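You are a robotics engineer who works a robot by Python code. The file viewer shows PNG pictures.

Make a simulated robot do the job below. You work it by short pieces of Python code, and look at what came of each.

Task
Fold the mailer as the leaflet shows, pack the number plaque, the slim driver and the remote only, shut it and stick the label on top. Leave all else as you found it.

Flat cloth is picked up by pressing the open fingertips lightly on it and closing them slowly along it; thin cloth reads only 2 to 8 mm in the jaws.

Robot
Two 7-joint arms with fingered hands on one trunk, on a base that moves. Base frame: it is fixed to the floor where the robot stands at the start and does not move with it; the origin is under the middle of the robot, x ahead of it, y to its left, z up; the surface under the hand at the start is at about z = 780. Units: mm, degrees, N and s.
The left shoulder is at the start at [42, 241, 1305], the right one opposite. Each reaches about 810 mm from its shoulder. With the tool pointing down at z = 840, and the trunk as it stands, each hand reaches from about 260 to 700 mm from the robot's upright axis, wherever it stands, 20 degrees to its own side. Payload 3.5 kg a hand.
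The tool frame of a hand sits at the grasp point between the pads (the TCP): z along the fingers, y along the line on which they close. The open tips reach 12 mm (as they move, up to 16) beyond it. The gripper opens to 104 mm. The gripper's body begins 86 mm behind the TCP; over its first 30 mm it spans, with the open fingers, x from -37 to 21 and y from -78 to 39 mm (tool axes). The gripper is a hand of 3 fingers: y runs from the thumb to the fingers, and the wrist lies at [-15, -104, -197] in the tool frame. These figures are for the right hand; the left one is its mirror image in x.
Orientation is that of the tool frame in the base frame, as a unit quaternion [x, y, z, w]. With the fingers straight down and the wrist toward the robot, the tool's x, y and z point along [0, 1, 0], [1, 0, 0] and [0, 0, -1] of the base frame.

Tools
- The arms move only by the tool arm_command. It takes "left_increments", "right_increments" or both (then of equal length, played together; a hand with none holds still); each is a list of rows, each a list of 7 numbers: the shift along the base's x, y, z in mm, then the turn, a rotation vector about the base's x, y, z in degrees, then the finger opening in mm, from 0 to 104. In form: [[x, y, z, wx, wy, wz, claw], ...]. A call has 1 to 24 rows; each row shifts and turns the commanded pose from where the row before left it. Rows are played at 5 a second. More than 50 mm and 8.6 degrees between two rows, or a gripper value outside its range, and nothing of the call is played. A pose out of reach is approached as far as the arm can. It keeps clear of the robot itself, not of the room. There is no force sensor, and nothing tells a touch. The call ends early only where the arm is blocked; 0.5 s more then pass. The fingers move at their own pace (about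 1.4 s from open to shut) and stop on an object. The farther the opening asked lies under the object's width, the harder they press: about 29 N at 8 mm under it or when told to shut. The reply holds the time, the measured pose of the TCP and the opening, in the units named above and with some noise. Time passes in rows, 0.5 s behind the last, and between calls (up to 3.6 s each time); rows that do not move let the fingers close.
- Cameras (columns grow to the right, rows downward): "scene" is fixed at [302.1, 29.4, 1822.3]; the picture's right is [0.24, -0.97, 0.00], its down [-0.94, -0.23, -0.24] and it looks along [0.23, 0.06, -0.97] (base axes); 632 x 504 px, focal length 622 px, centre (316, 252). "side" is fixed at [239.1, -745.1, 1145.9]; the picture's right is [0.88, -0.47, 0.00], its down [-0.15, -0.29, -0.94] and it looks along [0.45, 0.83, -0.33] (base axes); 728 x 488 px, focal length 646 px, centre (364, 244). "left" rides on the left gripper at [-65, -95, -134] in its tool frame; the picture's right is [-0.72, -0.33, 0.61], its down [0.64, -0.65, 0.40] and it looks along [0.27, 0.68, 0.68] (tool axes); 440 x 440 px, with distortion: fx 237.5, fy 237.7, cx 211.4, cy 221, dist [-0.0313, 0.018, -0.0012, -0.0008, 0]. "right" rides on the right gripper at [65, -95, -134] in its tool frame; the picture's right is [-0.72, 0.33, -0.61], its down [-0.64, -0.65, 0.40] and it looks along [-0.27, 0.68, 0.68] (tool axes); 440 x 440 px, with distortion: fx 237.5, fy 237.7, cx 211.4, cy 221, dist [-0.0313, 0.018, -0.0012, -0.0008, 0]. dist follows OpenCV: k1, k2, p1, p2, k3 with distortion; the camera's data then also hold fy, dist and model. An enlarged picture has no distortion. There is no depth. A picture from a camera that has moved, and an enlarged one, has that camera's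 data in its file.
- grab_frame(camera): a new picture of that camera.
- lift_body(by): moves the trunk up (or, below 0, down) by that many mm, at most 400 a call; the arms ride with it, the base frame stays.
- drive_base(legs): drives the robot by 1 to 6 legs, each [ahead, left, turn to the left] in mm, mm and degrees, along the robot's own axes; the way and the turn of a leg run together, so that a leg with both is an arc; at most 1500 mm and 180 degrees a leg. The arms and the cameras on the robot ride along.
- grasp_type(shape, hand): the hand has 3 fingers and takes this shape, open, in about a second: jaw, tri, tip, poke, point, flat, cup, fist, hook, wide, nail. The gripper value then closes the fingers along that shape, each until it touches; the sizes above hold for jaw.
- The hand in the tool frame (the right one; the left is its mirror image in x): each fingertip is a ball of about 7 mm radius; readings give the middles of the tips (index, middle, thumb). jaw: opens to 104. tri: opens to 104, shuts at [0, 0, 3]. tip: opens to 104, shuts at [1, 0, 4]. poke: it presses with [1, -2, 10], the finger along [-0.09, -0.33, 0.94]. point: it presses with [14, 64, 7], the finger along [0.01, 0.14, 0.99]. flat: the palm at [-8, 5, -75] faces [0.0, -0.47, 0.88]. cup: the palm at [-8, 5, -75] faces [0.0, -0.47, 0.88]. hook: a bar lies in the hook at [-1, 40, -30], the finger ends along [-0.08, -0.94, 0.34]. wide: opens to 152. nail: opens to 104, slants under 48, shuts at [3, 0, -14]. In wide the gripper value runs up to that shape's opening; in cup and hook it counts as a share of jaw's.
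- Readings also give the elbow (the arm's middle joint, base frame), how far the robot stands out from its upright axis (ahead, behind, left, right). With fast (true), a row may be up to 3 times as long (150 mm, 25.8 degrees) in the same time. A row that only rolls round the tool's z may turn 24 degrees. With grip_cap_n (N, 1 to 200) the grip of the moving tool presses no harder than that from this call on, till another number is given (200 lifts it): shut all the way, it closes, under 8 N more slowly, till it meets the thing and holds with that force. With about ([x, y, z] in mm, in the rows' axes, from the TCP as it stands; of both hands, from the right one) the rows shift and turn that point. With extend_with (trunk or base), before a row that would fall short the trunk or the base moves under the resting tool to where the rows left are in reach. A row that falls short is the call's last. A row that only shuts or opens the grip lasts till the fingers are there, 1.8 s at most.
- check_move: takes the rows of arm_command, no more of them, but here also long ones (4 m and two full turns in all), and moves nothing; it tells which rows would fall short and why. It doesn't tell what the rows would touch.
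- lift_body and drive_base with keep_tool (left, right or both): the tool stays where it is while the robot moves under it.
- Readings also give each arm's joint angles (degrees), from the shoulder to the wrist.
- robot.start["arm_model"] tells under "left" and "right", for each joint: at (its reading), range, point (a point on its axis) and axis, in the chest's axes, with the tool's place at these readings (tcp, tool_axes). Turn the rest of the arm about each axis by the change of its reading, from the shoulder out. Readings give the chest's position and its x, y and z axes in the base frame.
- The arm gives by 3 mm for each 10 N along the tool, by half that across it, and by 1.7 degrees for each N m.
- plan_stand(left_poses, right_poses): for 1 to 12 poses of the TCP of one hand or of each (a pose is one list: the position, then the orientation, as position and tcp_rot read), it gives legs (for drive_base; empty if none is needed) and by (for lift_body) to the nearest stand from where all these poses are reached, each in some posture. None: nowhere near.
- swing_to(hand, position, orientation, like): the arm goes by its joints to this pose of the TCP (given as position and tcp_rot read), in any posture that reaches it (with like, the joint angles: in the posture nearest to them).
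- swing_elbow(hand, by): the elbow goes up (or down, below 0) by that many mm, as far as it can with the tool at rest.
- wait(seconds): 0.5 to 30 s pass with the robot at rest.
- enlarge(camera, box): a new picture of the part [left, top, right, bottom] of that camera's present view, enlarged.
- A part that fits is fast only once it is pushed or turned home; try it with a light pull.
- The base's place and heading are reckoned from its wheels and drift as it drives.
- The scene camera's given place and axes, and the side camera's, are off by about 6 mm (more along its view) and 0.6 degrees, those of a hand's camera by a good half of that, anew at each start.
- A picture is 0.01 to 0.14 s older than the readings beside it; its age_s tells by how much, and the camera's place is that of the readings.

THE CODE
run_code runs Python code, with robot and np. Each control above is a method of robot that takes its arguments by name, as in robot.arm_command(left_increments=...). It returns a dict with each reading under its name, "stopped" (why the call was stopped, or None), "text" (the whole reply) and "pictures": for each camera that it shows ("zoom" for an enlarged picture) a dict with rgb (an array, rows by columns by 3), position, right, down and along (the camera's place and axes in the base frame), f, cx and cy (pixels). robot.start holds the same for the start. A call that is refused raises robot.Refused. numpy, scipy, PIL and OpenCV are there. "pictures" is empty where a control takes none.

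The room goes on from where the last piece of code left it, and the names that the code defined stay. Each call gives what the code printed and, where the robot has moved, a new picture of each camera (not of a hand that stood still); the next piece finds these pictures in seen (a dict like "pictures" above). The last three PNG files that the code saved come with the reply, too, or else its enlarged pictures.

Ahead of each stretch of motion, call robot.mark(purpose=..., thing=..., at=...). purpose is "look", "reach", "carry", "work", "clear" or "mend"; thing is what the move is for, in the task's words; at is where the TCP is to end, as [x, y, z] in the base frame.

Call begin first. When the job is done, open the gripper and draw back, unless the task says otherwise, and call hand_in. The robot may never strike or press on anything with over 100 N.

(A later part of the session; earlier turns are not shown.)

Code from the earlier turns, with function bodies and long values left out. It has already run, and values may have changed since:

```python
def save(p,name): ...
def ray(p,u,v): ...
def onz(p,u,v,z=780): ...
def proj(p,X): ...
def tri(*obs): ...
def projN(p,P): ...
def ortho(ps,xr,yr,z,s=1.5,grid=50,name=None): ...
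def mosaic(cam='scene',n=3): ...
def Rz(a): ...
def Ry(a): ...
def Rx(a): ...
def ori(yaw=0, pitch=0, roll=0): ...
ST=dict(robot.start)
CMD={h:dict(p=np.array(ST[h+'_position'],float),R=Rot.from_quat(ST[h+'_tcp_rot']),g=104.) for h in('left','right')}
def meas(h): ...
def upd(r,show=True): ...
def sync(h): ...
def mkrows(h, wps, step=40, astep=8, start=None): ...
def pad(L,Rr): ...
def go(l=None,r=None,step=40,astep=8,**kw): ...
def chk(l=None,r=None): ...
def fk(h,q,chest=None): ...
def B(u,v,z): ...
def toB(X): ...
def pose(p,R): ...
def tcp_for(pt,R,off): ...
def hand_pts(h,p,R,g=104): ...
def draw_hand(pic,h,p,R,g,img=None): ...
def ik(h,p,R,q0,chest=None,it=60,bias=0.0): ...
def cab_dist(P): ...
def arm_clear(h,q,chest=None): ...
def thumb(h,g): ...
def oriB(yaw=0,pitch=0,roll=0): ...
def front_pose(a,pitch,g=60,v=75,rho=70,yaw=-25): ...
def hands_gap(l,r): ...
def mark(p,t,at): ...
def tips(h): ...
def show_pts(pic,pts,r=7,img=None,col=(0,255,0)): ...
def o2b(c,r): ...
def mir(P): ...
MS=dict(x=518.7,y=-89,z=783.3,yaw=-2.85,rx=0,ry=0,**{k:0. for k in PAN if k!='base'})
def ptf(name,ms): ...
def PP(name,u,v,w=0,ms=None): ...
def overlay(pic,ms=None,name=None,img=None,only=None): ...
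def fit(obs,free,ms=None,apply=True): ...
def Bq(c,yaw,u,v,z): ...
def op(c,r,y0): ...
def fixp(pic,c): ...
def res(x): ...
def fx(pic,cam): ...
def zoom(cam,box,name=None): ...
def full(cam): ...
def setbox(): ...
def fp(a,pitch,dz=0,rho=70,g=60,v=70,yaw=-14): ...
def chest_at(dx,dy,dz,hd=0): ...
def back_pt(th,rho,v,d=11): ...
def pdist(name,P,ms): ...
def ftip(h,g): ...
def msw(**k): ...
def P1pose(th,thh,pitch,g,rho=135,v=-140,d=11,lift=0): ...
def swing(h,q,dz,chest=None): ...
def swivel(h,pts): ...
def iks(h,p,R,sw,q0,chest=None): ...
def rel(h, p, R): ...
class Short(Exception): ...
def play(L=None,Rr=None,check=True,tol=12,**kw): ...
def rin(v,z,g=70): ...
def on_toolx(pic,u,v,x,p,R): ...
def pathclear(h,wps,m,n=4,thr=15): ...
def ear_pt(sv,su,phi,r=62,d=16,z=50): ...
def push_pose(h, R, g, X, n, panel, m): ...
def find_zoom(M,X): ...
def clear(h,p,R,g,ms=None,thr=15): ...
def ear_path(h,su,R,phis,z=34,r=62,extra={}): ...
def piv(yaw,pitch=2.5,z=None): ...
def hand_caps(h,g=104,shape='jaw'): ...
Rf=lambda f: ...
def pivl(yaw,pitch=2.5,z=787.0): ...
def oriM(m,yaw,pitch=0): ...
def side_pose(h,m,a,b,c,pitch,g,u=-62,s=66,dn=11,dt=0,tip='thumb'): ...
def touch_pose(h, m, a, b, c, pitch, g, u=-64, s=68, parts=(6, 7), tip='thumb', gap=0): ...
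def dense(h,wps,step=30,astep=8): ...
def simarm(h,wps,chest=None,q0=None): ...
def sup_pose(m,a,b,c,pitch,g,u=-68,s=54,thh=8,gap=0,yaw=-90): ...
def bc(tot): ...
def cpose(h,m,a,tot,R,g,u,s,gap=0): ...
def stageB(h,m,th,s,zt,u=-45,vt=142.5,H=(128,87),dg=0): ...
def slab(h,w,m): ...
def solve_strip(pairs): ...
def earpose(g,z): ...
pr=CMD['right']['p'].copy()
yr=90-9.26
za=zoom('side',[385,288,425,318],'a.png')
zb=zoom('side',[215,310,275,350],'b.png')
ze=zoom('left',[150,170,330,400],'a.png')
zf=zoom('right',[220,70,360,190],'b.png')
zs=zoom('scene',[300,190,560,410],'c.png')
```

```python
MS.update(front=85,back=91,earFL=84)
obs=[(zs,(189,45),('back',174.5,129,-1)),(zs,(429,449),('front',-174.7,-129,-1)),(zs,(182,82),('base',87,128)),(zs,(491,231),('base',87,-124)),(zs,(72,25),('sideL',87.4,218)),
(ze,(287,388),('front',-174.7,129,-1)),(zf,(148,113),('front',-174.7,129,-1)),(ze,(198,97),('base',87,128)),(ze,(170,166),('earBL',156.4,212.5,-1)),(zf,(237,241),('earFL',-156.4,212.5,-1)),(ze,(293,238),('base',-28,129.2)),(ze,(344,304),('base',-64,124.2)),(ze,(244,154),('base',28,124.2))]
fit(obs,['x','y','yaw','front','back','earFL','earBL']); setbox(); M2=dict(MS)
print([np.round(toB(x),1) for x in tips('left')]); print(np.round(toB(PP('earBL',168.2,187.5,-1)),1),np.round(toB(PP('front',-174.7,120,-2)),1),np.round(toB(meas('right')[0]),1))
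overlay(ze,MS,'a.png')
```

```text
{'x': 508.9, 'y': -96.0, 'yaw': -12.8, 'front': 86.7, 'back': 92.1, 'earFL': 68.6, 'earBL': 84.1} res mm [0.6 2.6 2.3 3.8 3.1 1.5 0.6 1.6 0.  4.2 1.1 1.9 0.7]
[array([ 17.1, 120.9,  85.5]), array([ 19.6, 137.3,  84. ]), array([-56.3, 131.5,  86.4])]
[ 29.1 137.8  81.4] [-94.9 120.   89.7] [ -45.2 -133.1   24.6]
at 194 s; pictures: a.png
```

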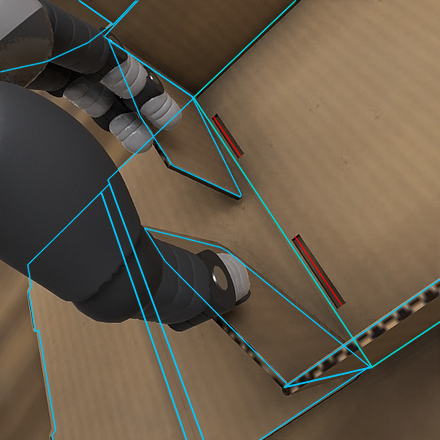

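```python
def midL(g):
    if g<=104: return np.array([11,7+g/2,4.])
    k=(g-104)/48; return np.array([11,59+23.5*k,4-18*k**1.2])
F=CMD['left']['p']+CMD['left']['R'].apply(midL(59))
def fp(yaw,pitch,g,dz,n): R=ori(yaw,pitch); return (F+[0,0,dz]-R.apply(midL(g)),R,g,n)
Wl=[fp(-12,-12,59,0,3),fp(-8.5,-10,112,0,6),fp(-8.5,6,115,-1,3),fp(-8.5,6,103,-2.5,3)]
for w in Wl: print(np.round(toB(w[0]+w[1].apply([0,-(7+w[2]/2),2.5]))),clear('left',*w[:3],msw(earFL=86),8))
simarm('left',Wl)
r=go(l=Wl,tol=16)
print([np.round(toB(x),1) for x in tips('left')],ST['left_fingertips'])
za=zoom('side',[390,288,430,318],'a.png'); zb=zoom('right',[200,130,270,200],'b.png'); zf=zoom('right',[220,70,360,190],'c.png')
```

```text
[-54. 127. 101.] earBL/m3+1
[-106.  119.  105.] earBL/m3-5
[-110.  119.   68.] 
[-98. 120.  71.] front/t3-_8 front/t2+_6 earBL/m3+_1 earFL/t2+3 earFL/t3+4
left [520.   32.5 875.6] res 0.2 [  65   19 -108   99   31  -66   88] elbow [ 439.2  315.5 1202. ] cab 419
left [493.8  34.2 876.9] res 0.0 [  62   20 -109  105   25  -73   96] elbow [ 431.8  319.8 1191.7] cab 408
left [491.3  34.6 857.3] res 0.0 [  55   20 -115  106   -1  -78  108] elbow [ 409.8  318.6 1160.6] cab 382
left [496.8  33.8 859.5] res 0.1 [  56   20 -115  105   -1  -78  107] elbow [ 411.8  318.3 1162.9] cab 383
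left t 197.8 [496.1  34.1 859.4] err [-0.7  0.3 -0.1] rot [0.2 0.  0.1] g 98.8 q [  55   20 -114  106   -1  -78  106]
right t 197.8 [ 433.2 -217.6  804.4] err [ 0.2 -2.8 -1.6] rot [ 0.2  0.2 -0.3] g 8.3 q [ 34  57 -86  91 123 -23 -95]
[array([ 17.6, 122.3,  82.6]), array([ 17.1, 139.5,  81.9]), array([-99.4, 119.9,  71.9])] [[-6.2, 58.5, 2.8], [11.0, 59.2, 3.7], [0.2, -58.8, 1.4]]
at 198 s; pictures: scene, left, side, a.png, b.png, c.png
```

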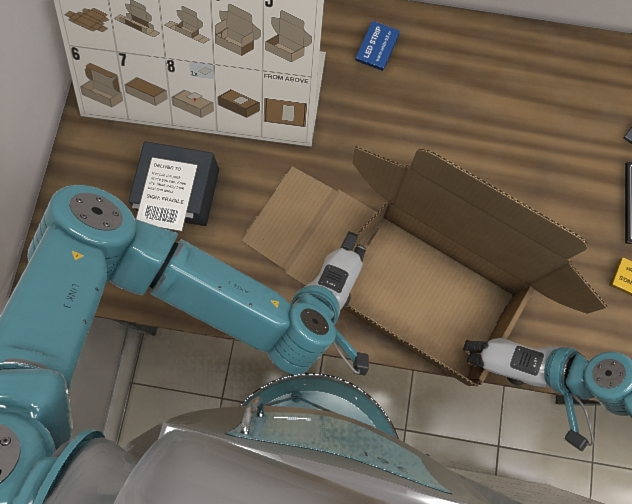

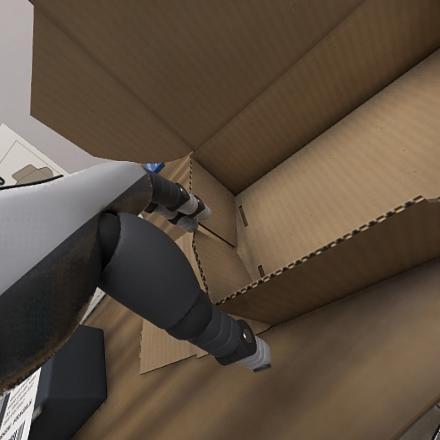

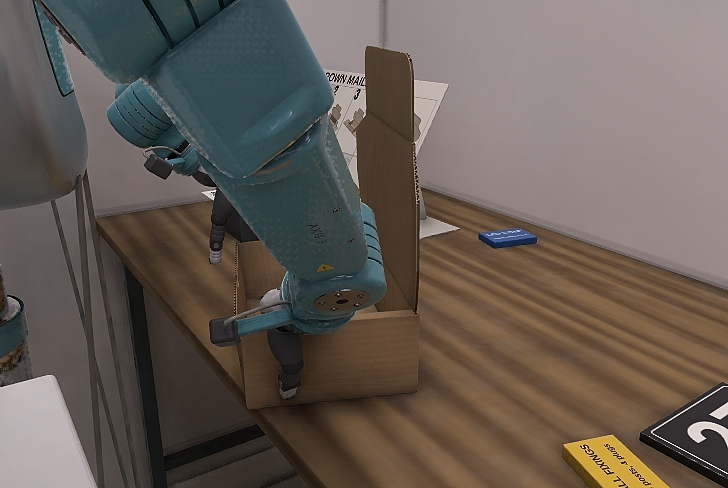

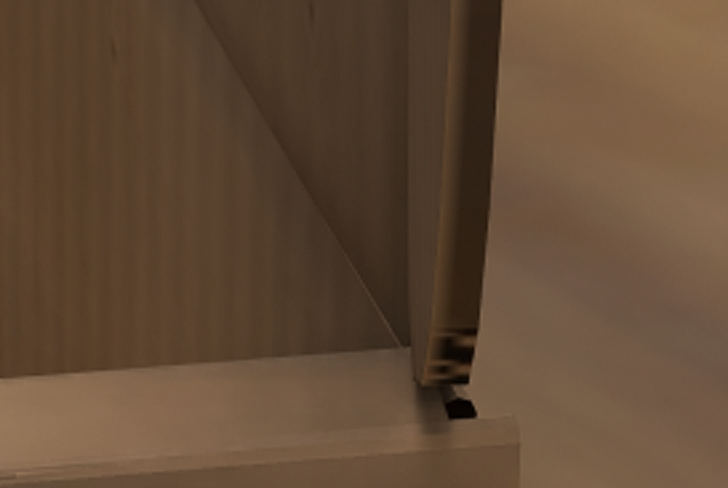

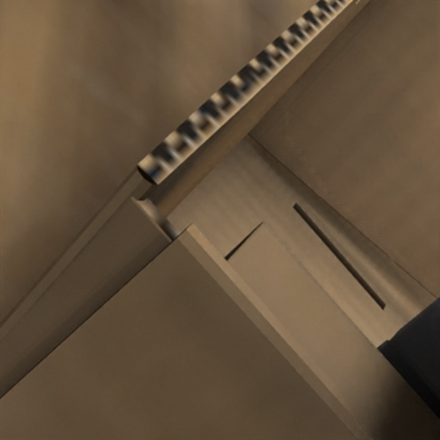

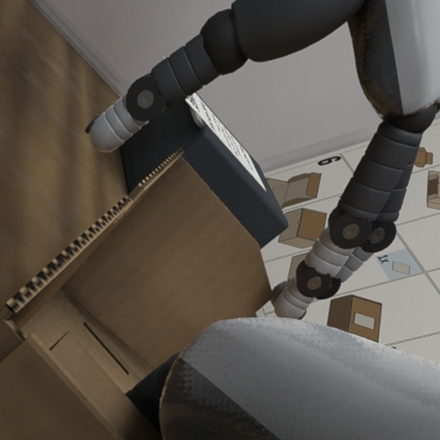

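```python
zs=zoom('scene',[320,180,560,400],'a.png'); ze=zoom('left',[150,120,440,380],'b.png'); zt=zoom('scene',[230,130,630,330],'c.png')
```

```text
at 198 s; pictures: a.png, b.png, c.png
```

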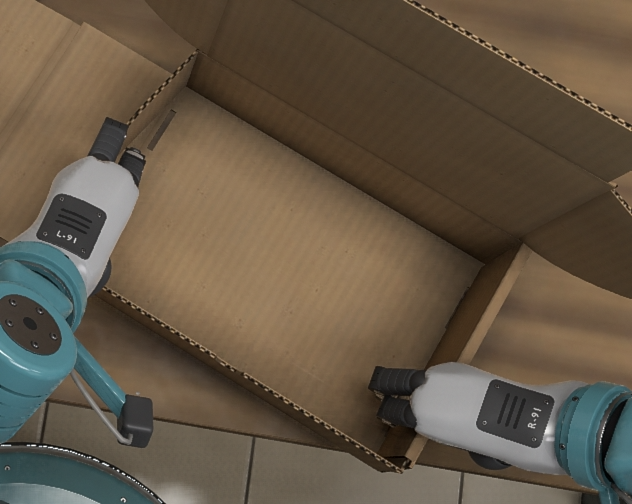

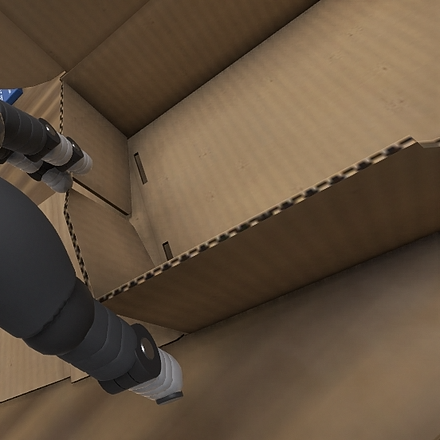

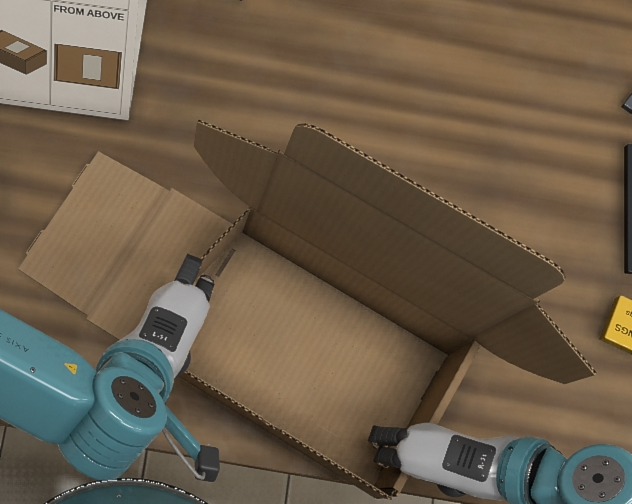

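```python
MS.update(yaw=-19,x=522,y=-104,front=85,back=92,earFL=86,earBL=88)
obs=[(zs,(198,51),('back',174.5,129,-1)),(zs,(403,469),('front',-174.7,-129,-1)),(zs,(188,87),('base',87,128)),(zs,(484,264),('base',87,-125.5)),(zs,(82,24),('sideL',87.4,218)),
(ze,(96,301),('front',-174.7,129,-1)),(ze,(128,138),('base',87,128)),(ze,(63,73),('back',174.5,129,-1)),(ze,(136,152),('base',64,124.2)),(ze,(412,140),('front',-174.7,10,-1)),(zt,(99,152),('innerL',80.6,314.5)),(zt,(19,269),('innerL',-80.6,314.5)),
(zt,(198,121),('flapL',309,200.7)),(zt,(596,372),('flapR',309,-200.7)),(zt,(280,153),('lid',344,122.5)),(zt,(539,302),('lid',344,-122.5))]
fit(obs,['x','y','yaw','front','back','lid','flapL','flapR']); setbox(); M2=dict(MS)
print([np.round(toB(x),1) for x in tips('left')],np.round(toB(meas('right')[0]),1))
overlay(zt,MS,'a.png')
# target pose of the box
def boxat(pin,yaw,m=None):
    m=dict(m or MS); c=np.array([*pin,0])-Rz(yaw).apply([-45,-131,0]); m.update(x=c[0],y=c[1],yaw=yaw); return m
edge=lambda y:388.5-0.0777*(y+10)
for pin,yw in [((455,-216),13),((465,-216),15),((450,-230),12)]:
    m=boxat(pin,yw); C=PP('innerL',-80.6,314.5,0,m); Fc=PP('base',-88,131,0,m); Bk=PP('innerL',80.6,314.5,0,m)
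    print(pin,yw,np.round([m['x'],m['y']]),'corner',C,'over',round(edge(C[1])-C[0]),'base corner over',round(edge(Fc[1])-Fc[0]),'far corner',Bk,'pinch',PP('front',-150,95,0,m),'flapL tip',PP('flapL',309,200.7,0,m))
```

```text
{'x': 517.4, 'y': -104.2, 'yaw': -17.9, 'front': 87.3, 'back': 91.4, 'lid': -0.5, 'flapL': -0.6, 'flapR': 10.3} res mm [1.1 3.6 0.7 2.2 4.1 1.9 2.2 2.6 2.1 3.2 1.8 1.5 0.7 0.  1.2 1. ]
[array([ -4.1, 128.6,  82.6]), array([ -6.2, 145.7,  81.9]), array([-120.4,  115.7,   71.9])] [ -45.2 -133.8   24.4]
(455, -216) 13 [469. -78.] corner [320.1 210.1 783.3] over 51 base corner over 31 far corner [477.2 246.3 783.3] pinch [359.4  -6.1 845.2] flapL tip [ 506.6  136.3 1004.3]
(465, -216) 15 [475. -78.] corner [315.3 205.1 783.3] over 56 base corner over 30 far corner [471.  246.8 783.3] pinch [362.1  -9.6 845.2] flapL tip [ 504.3  137.9 1004.3]
(450, -230) 12 [467. -93.] corner [322.6 198.4 783.3] over 50 base corner over 33 far corner [480.2 231.9 783.3] pinch [358.1 -18.5 845.2] flapL tip [ 507.7  121.4 1004.3]
at 198 s; pictures: a.png
```

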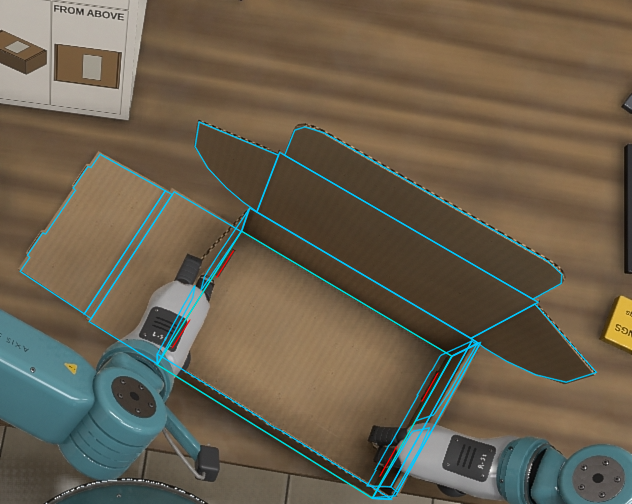

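```python
Rl=oriB(5,-22)
Wl=[(CMD['left']['p']+[0,-2,20],oriB(9,0),80,2),(B(-84,98,112),oriB(6,-14),52),(B(-91,92,90),Rl,52),(B(-91,92,60),Rl,52,2)]
pathclear('left',Wl,M2,3,6)
q=simarm('left',Wl)
mT=boxat((462,-216),13); Wc=[(PP('base',-92,92,57,mT),ori(-6,-28),40)]
x=chk(l=Wl+Wc); simarm('left',Wl+Wc)
```

```text
[-62. 124.  86.] earFL/m3-0 front/t3-4 earFL/i3+5
   [-62. 124.  93.] earFL/m3-4 front/t3-5
   [-69. 115. 104.] earFL/m3+5
left [496.8  31.8 879.5] res 0.2 [  59   21 -111  109   10  -77  102] elbow [ 421.8  322.9 1177.2] cab 395
left [467.6  14.9 892. ] res 0.2 [  63   18 -107  108   30  -76   93] elbow [ 436.   307.6 1191.6] cab 395
left [459.1  11.3 870. ] res 0.0 [  62   16 -107  100   39  -72   86] elbow [ 436.2  294.5 1186.8] cab 390
left [459.1  11.3 840. ] res 0.0 [  59   14 -108   95   37  -68   85] elbow [ 428.6  287.8 1173.3] cab 381
every row is in reach
left fingertips at the last pose, as now bent (base frame): [[414.0, -20.0, 810.0], [416.0, -4.0, 809.0], [313.0, -4.0, 867.0]]
left [496.8  31.8 879.5] res 0.2 [  59   21 -111  109   10  -77  102] elbow [ 421.8  322.9 1177.2] cab 395
left [467.6  14.9 892. ] res 0.2 [  63   18 -107  108   30  -76   93] elbow [ 436.   307.6 1191.6] cab 395
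left [459.1  11.3 870. ] res 0.0 [  62   16 -107  100   39  -72   86] elbow [ 436.2  294.5 1186.8] cab 390
left [459.1  11.3 840. ] res 0.0 [  59   14 -108   95   37  -68   85] elbow [ 428.6  287.8 1173.3] cab 381
left [366.   -9.3 840.3] res 0.0 [  52   11 -109  102   36  -79   99] elbow [ 408.8  270.4 1144.7] cab 330
at 198 s; pictures: scene, side
```

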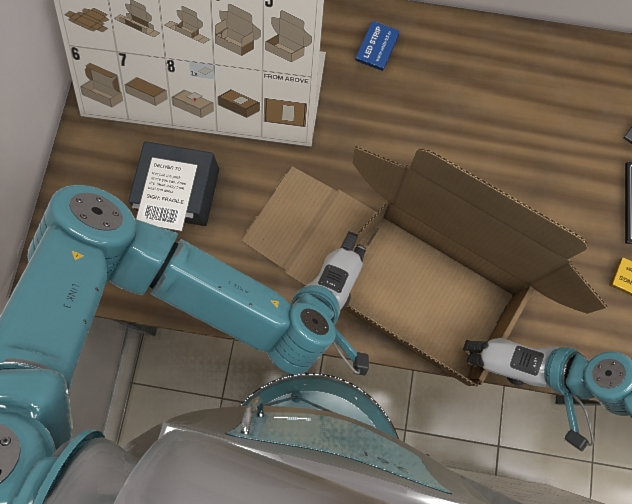

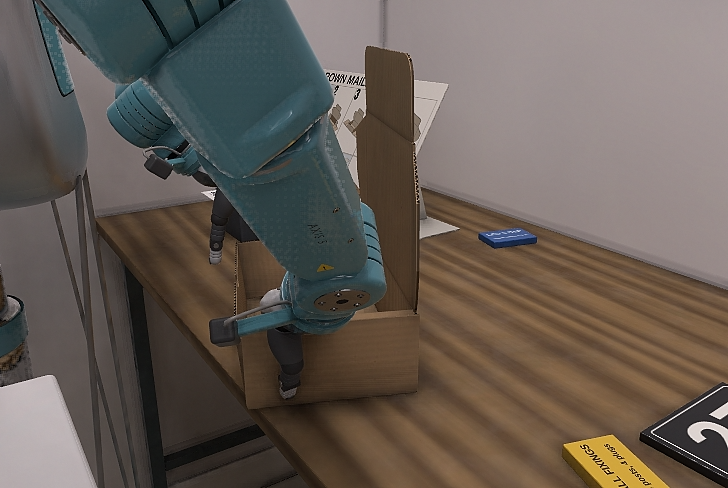

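```python
Wl[0]=(CMD['left']['p']+[0,-1,22],oriB(9,1),103,2)
mark('reach','mailer: front wall',Wl[-1][0])
r=go(l=Wl,tol=16)
mark('work','mailer: front wall upright',Wl[-1][0])
r=go(l=[(None,None,0)],tol=16)
print([np.round(toB(x),1) for x in tips('left')],ST['left_fingertips'])
za=zoom('side',[390,288,430,318],'a.png'); zb=zoom('right',[200,130,270,200],'b.png'); zl=zoom('left',[340,40,440,140],'c.png')
```

```text
left t 199.9 [457.3  10.7 838.8] err [-1.8 -0.6 -1.2] rot [-0.   0.3 -0.1] g 50.8 q [  59   14 -108   95   38  -68   86]
right t 199.9 [ 433.3 -217.7  804.4] err [ 0.3 -2.9 -1.6] rot [ 0.2  0.3 -0.3] g 8.4 q [ 34  57 -86  91 123 -23 -95]
left t 202.7 [459.7  10.6 838.7] err [ 0.6 -0.7 -1.3] rot [-0.3 -0.4 -0.1] g 3.1 q [  59   14 -108   95   36  -68   86]
right t 202.7 [ 433.1 -217.4  804.8] err [ 0.1 -2.6 -1.2] rot [ 0.1  0.1 -0.5] g 8.8 q [ 34  57 -86  91 123 -23 -95]
[array([-92.4,  85.1,  57.9]), array([-91.1, 104.2,  56.2]), array([-103.9,   90.7,   63.1])] [[-6.2, -2.2, 1.8], [12.8, 1.1, 2.2], [0.4, -14.4, 1.0]]
at 203 s; pictures: scene, left, side, a.png, b.png, c.png
```

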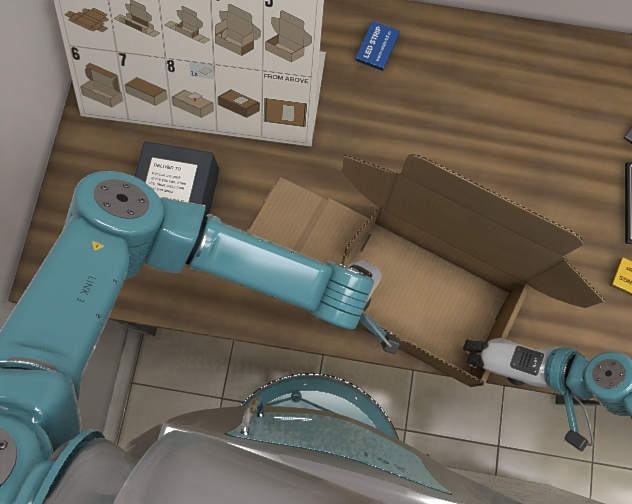

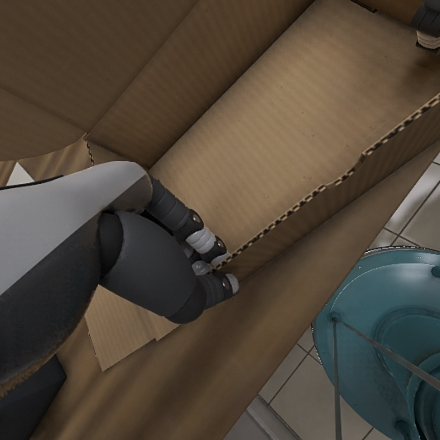

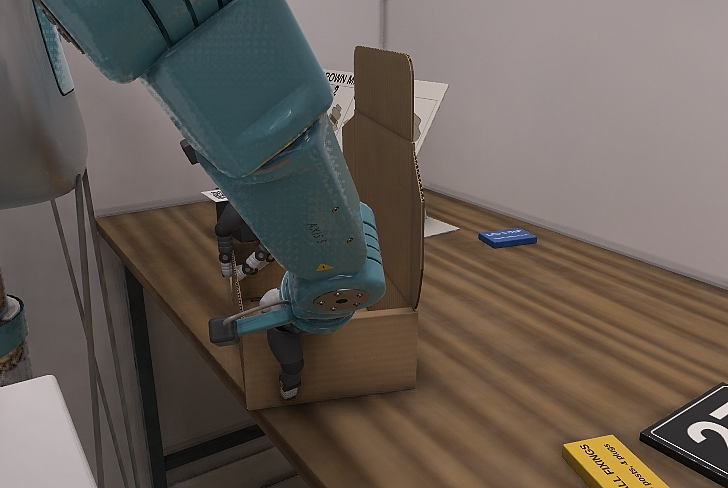

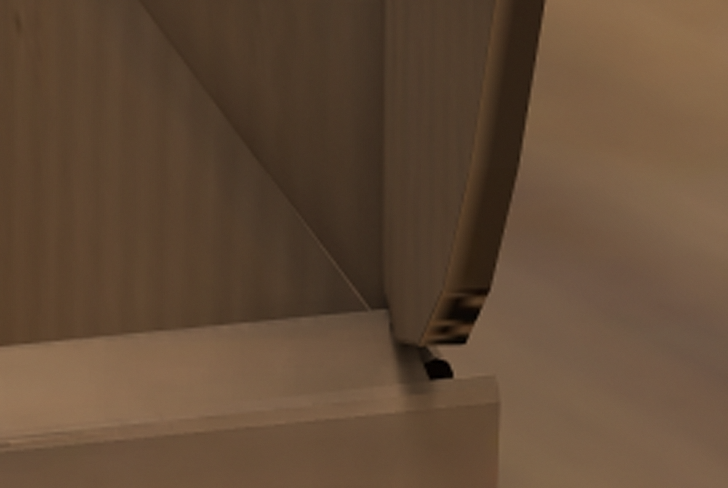

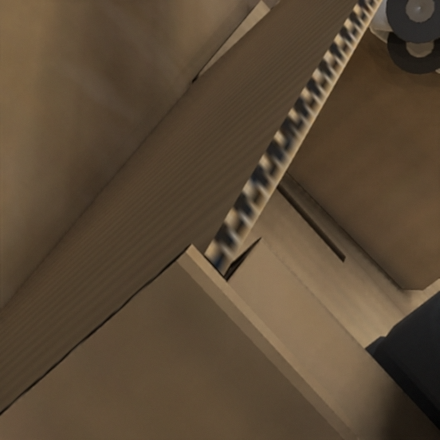

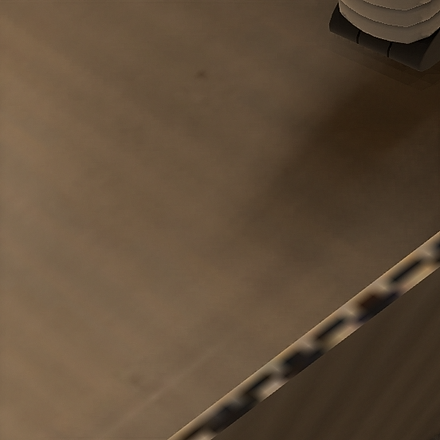

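```python
pr=CMD['right']['p'].copy()
mark('work','mailer: right tabs into slots',pr+[0,0,-11])
r=go(r=[(pr+[0,0,-12],ori(yr-3,-5),0,5)],tol=16)
za=zoom('side',[390,288,430,318],'a.png'); zb=zoom('side',[215,310,275,350],'b.png'); zl=zoom('left',[310,0,400,50],'c.png')
```

```text
left t 204.2 [457.8  11.  839.3] err [-1.3 -0.3 -0.7] rot [-0.6 -0.7 -0.1] g 2.7 q [  59   14 -109   95   36  -68   86]
right t 204.2 [ 438.6 -214.9  800.6] err [ 5.6 -0.1  6.6] rot [ 0.7 -0.4 -0.6] g 8.8 q [  56   53 -114   98   74  -14  -32]
at 204 s; pictures: scene, right, side, a.png, b.png, c.png
```

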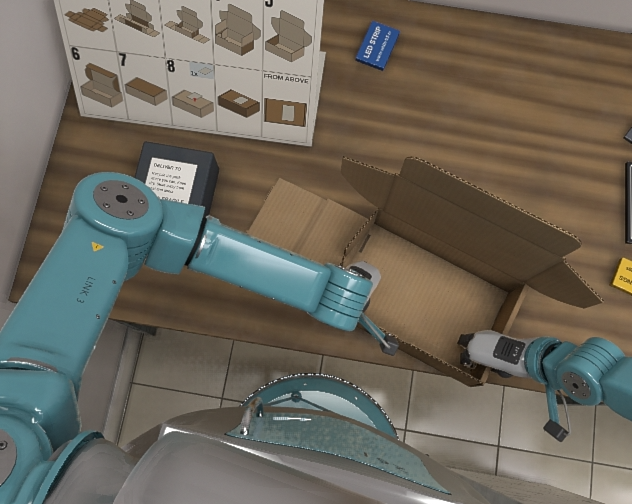

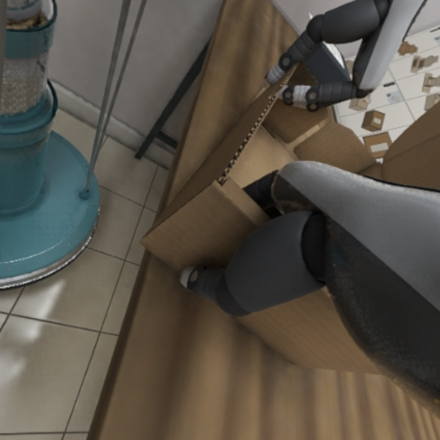

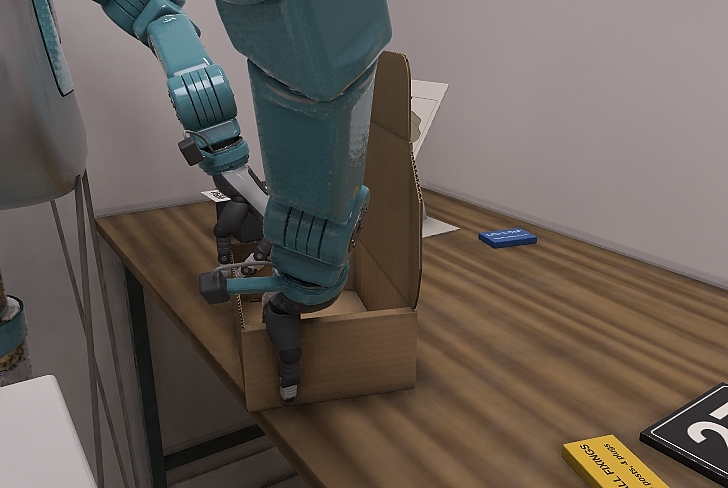

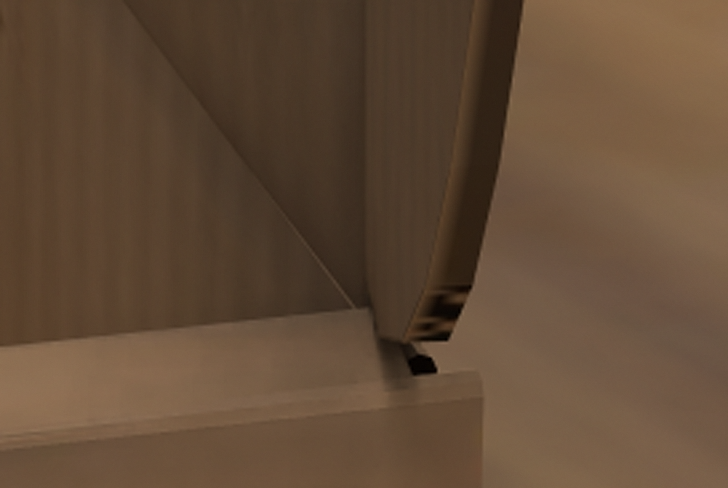

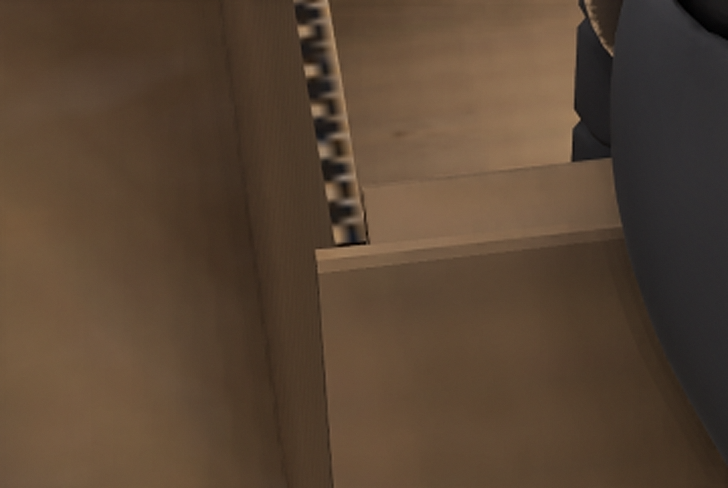

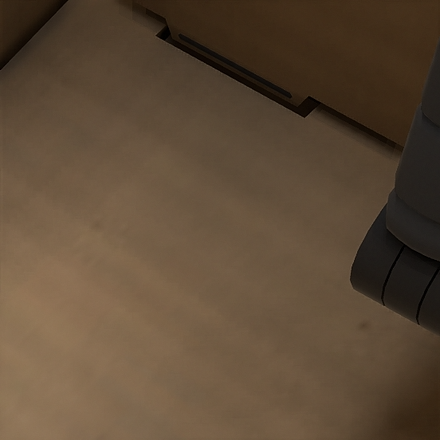

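```python
n_in=Rz(-15).apply([0,1,0]); pm=meas('right')[0].copy(); print(ST['right_fingertips'])
P0=pm+10*n_in+[1,3,0]; Rr=ori(75,8)
r=go(r=[(pm+[0,2,6],None,60,2),(np.r_[P0[:2],806],Rr,152,5),(np.r_[P0[:2],790],Rr,152,5)],tol=16)
print([np.round(x,1) for x in tips('right')])
za=zoom('side',[390,288,430,318],'a.png'); zb=zoom('side',[200,240,380,420],'b.png'); zl=zoom('left',[310,0,400,50],'c.png')
```

```text
[[13.1, 8.6, 2.1], [-10.3, 8.5, 1.2], [3.3, -9.2, 2.1]]
left t 207.1 [457.9  10.5 839.4] err [-1.2 -0.8 -0.6] rot [-0.3 -0.8 -0.2] g 2.0 q [  59   14 -109   95   36  -68   86]
right t 207.1 [ 442.8 -204.8  789.6] err [ 0.6 -2.6 -0.4] rot [ 0.1  0.  -0.3] g 152.0 q [ 32  54 -86  89 121 -18 -90]
[array([ 457.3, -127.5,  815.8]), array([ 474.7, -129.9,  815.9]), array([ 420.8, -287.8,  792.3])]
at 207 s; pictures: scene, right, side, a.png, b.png, c.png
```

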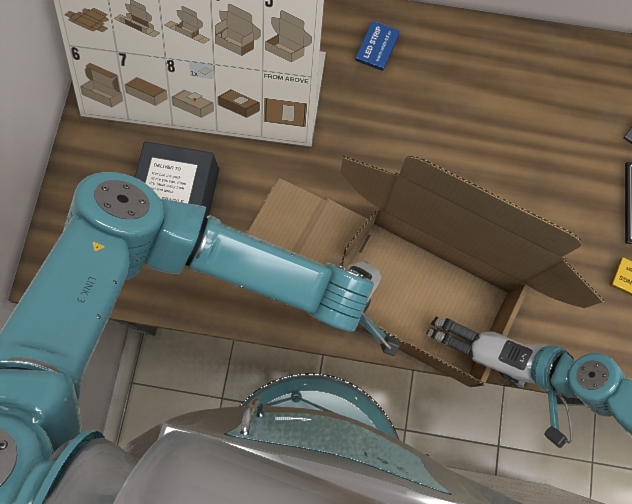

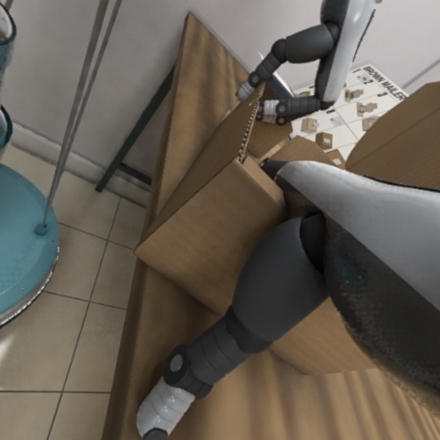

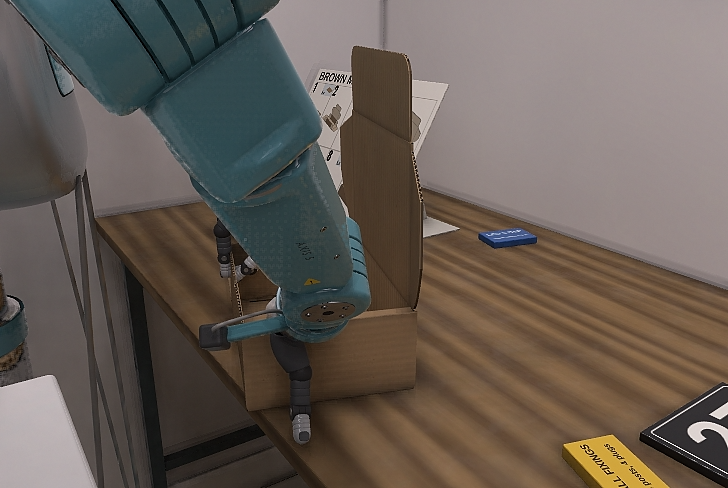

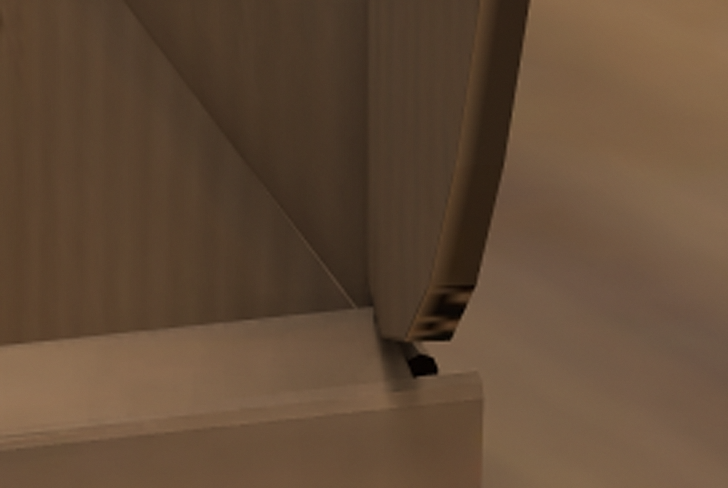

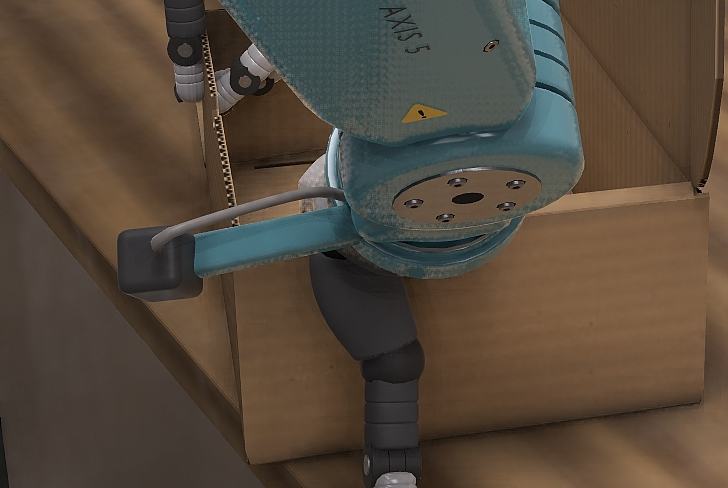

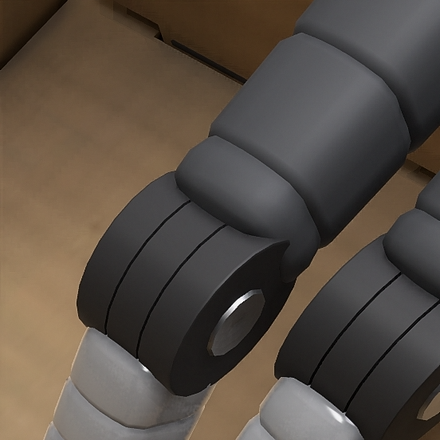

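```python
P1=P0-14*n_in
r=go(r=[(np.r_[P1[:2],792],ori(75,0),152,3),(np.r_[P1[:2],780],ori(75,0),152,4)],tol=22)
print([np.round(x,1) for x in tips('right')],ST['right_fingertips'])
za=zoom('side',[390,288,430,318],'a.png'); zb=zoom('right',[220,120,340,240],'b.png'); zl=zoom('left',[310,0,400,50],'c.png')
```

```text
left t 208.8 [458.3  10.6 839.2] err [-0.8 -0.7 -0.8] rot [-0.2 -0.8  0.2] g 3.8 q [  59   14 -109   95   36  -68   87]
right t 208.8 [ 443.  -216.6  787.1] err [ 4.4 -0.8  7.1] rot [-0.1 -0.7 -0.5] g 152.0 q [  52   53 -112   92  104   -8  -62]
[array([ 459.6, -135.3,  802.3]), array([ 475.8, -139. ,  802.1]), array([ 420.9, -298.3,  801.8])] [[5.6, 82.8, -15.1], [-11.0, 83.6, -14.7], [-0.7, -84.6, -14.8]]
at 209 s; pictures: scene, right, side, a.png, b.png, c.png
```

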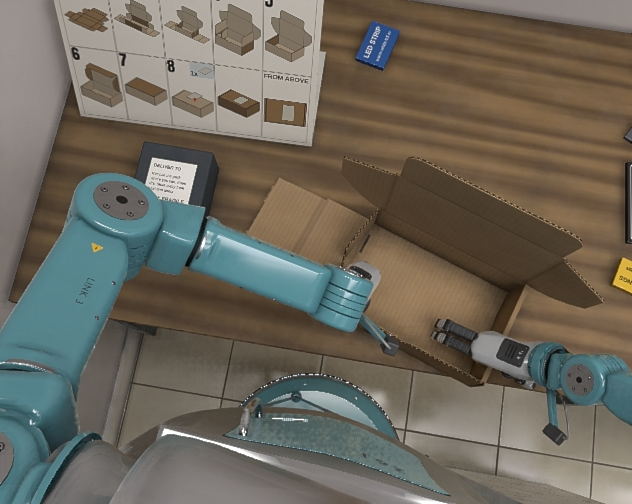

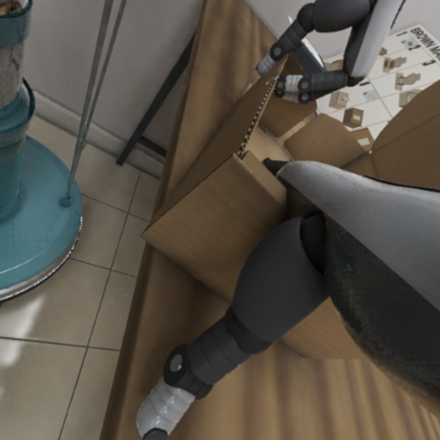

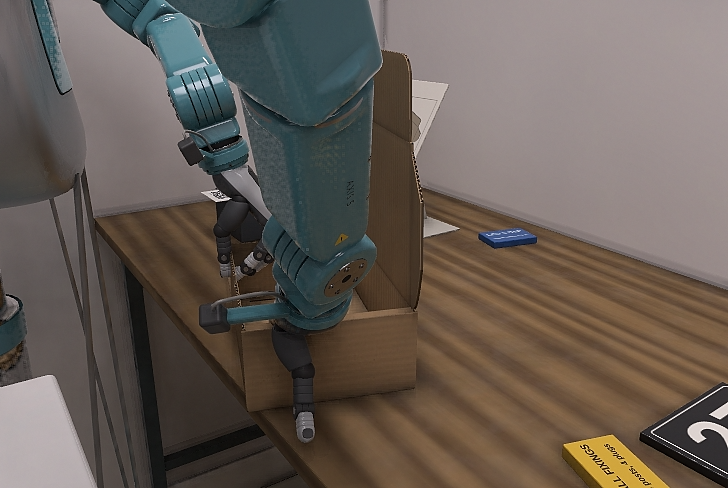

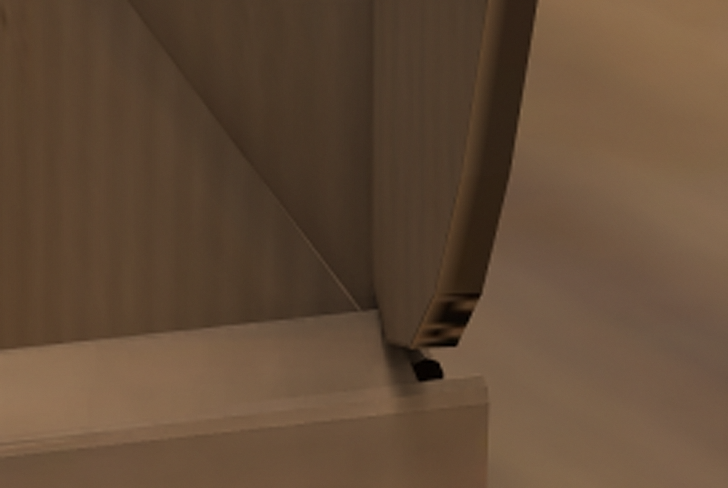

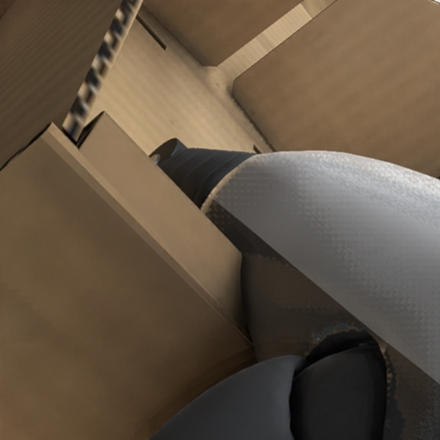

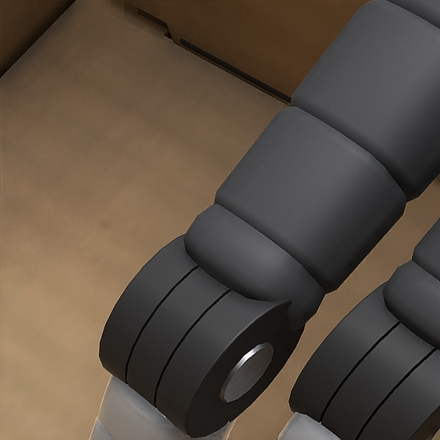

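```python
r=go(r=[(np.r_[P1[:2]+[-1,1],771],ori(75,0),152,4)],tol=25)
za=zoom('side',[390,288,430,318],'a.png'); zb=zoom('right',[220,120,340,240],'b.png'); zl=zoom('left',[310,0,400,50],'c.png')
```

```text
STOPPED stopped in row 4 (right hand): the arm was blocked; the commanded pose is now the measured one
left t 210.3 [458.6   8.6 838.8] err [-0.5 -2.7 -1.2] rot [-0.7 -1.6  0. ] g 2.5 q [  59   14 -109   95   35  -68   87]
right t 210.3 [ 450.7 -217.5  788. ] err [13.1 -2.7 17. ] rot [-1.  -1.1 -0.6] g 152.0 q [  55   52 -116   92  100   -6  -57]
Traceback (most recent call last):
  File "code154", line 1, in <module>
    r=go(r=[(np.r_[P1[:2]+[-1,1],771],ori(75,0),152,4)],tol=25)
  File "code10", line 53, in go
    return play(mkrows('left',l,step,astep) if l else None,mkrows('right',r,step,astep) if r else None,**kw)
  File "code40", line 25, in play
    if bad or r.get('stopped'): raise Short(str(bad)+r['text'][:400])
                                ^^^^^^^^^^^^^^^^^^^^^^^^^^^^^^^^^^^^^
Short: []t: 210.3
left_position: [458.6, 8.6, 838.8]
left_tcp_rot: [0.77, 0.613, -0.112, -0.136]
left_gripper_width: 2.5
left_shape: wide
left_fingertips: [[-4.4, -1.9, 2.4], [12.5, 0.2, 0.7], [-0.5, -14.2, 2.5]]
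left_joint angles: [58.8, 13.9, -108.7, 95.4, 34.8, -68.0, 87.4]
left_elbow: [426.9, 285.2, 1170.4]
right_position: [450.7, -217.5, 788.0]
right_tcp_rot: [0.136, 0.991, -0.007, 0.011]
right_grippe
at 210 s; pictures: scene, right, left, side
```

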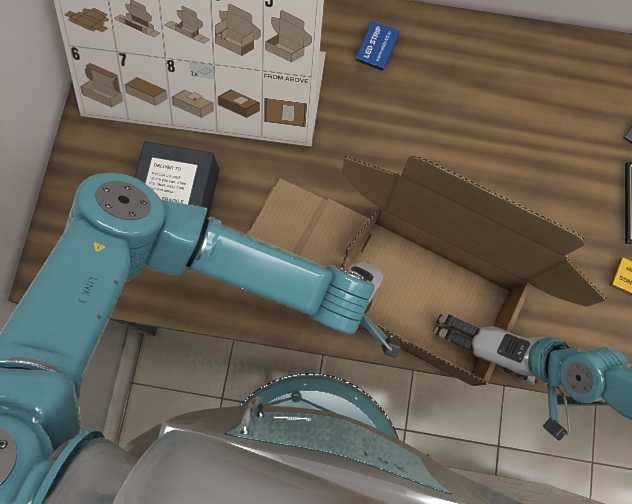

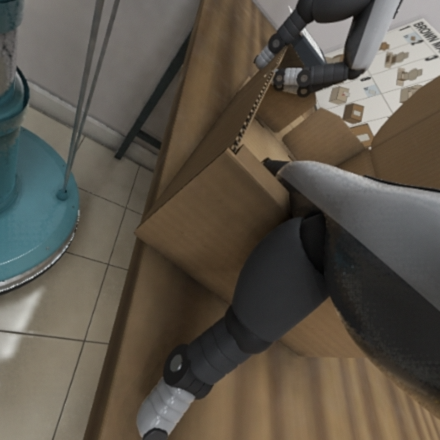

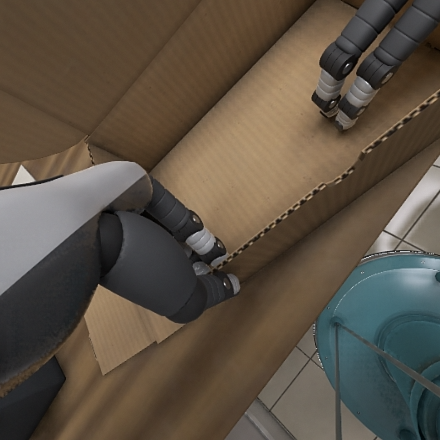

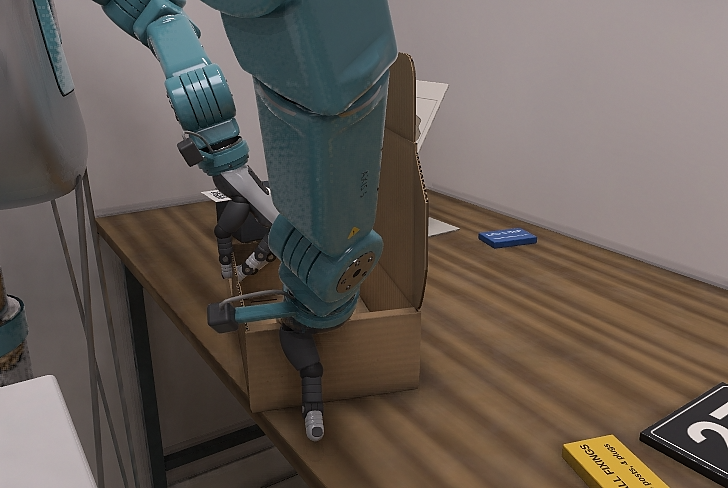

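```python
print(CMD['right'], meas('right'))
za=zoom('side',[395,290,435,320],'a.png'); zb=zoom('scene',[480,275,545,335],'b.png'); zl=zoom('left',[310,0,400,50],'c.png')
```

```text
{'p': array([ 437.6, -214.8,  771. ]), 'R': Rotation.from_matrix(array([[-1. ,  0.3,  0. ],
                            [ 0.3,  1. , -0. ],
                            [-0. ,  0. , -1. ]])), 'g': 152.0} (array([ 450.7, -217.5,  788. ]), Rotation.from_matrix(array([[-1. ,  0.3,  0. ],
                            [ 0.3,  1. , -0. ],
                            [-0. , -0. , -1. ]])))
at 210 s; pictures: a.png, b.png, c.png
```

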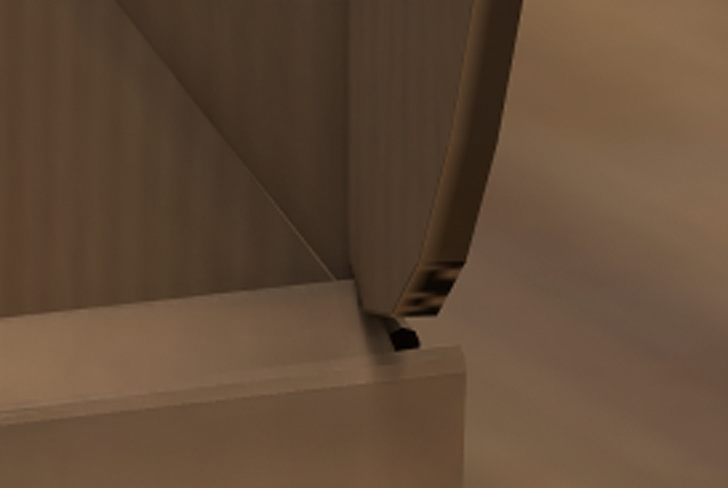

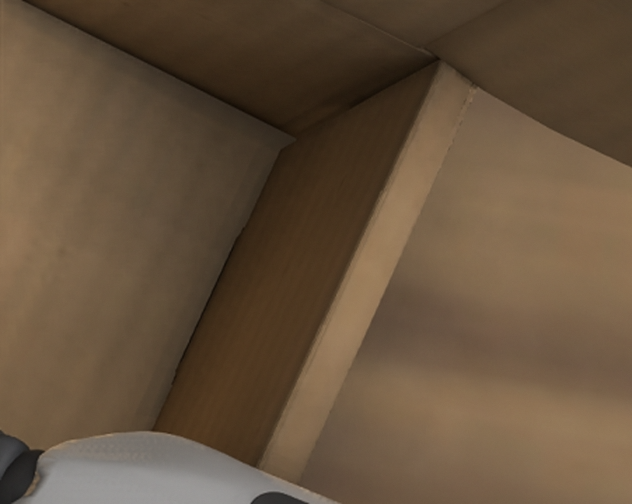

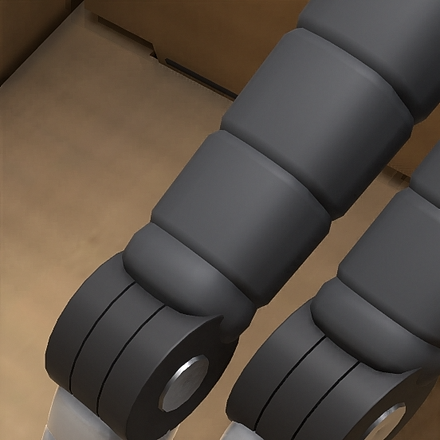

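```python
sync('right'); pm=meas('right')[0].copy()
Pp=np.r_[(pm+7*n_in)[:2],807]
mark('reach','mailer: right wall',Pp)
r=go(r=[(pm+[0,0,10]+3*n_in,ori(76,-4),110,2),(Pp,ori(77,-10),44,4)],tol=16)
zs=zoom('scene',[320,180,560,400],'a.png'); zt=zoom('scene',[230,130,630,330],'b.png'); zl=zoom('left',[310,0,400,50],'c.png')
print([np.round(x,1) for x in tips('right')])
```

```text
left t 212.0 [459.7   9.1 839.8] err [ 0.6 -2.2 -0.2] rot [-0.6 -1.5  0. ] g 2.7 q [  59   14 -109   95   35  -68   87]
right t 212.0 [ 446.3 -208.8  803.3] err [-6.2  1.9 -3.7] rot [ 1.   0.3 -0.2] g 95.4 q [  59   50 -115   98   64  -20  -19]
[array([ 447.9, -175.8,  794. ]), array([ 465.6, -177.4,  793. ]), array([ 429.8, -277.6,  820.9])]
at 213 s; pictures: scene, right, side, a.png, b.png, c.png
```

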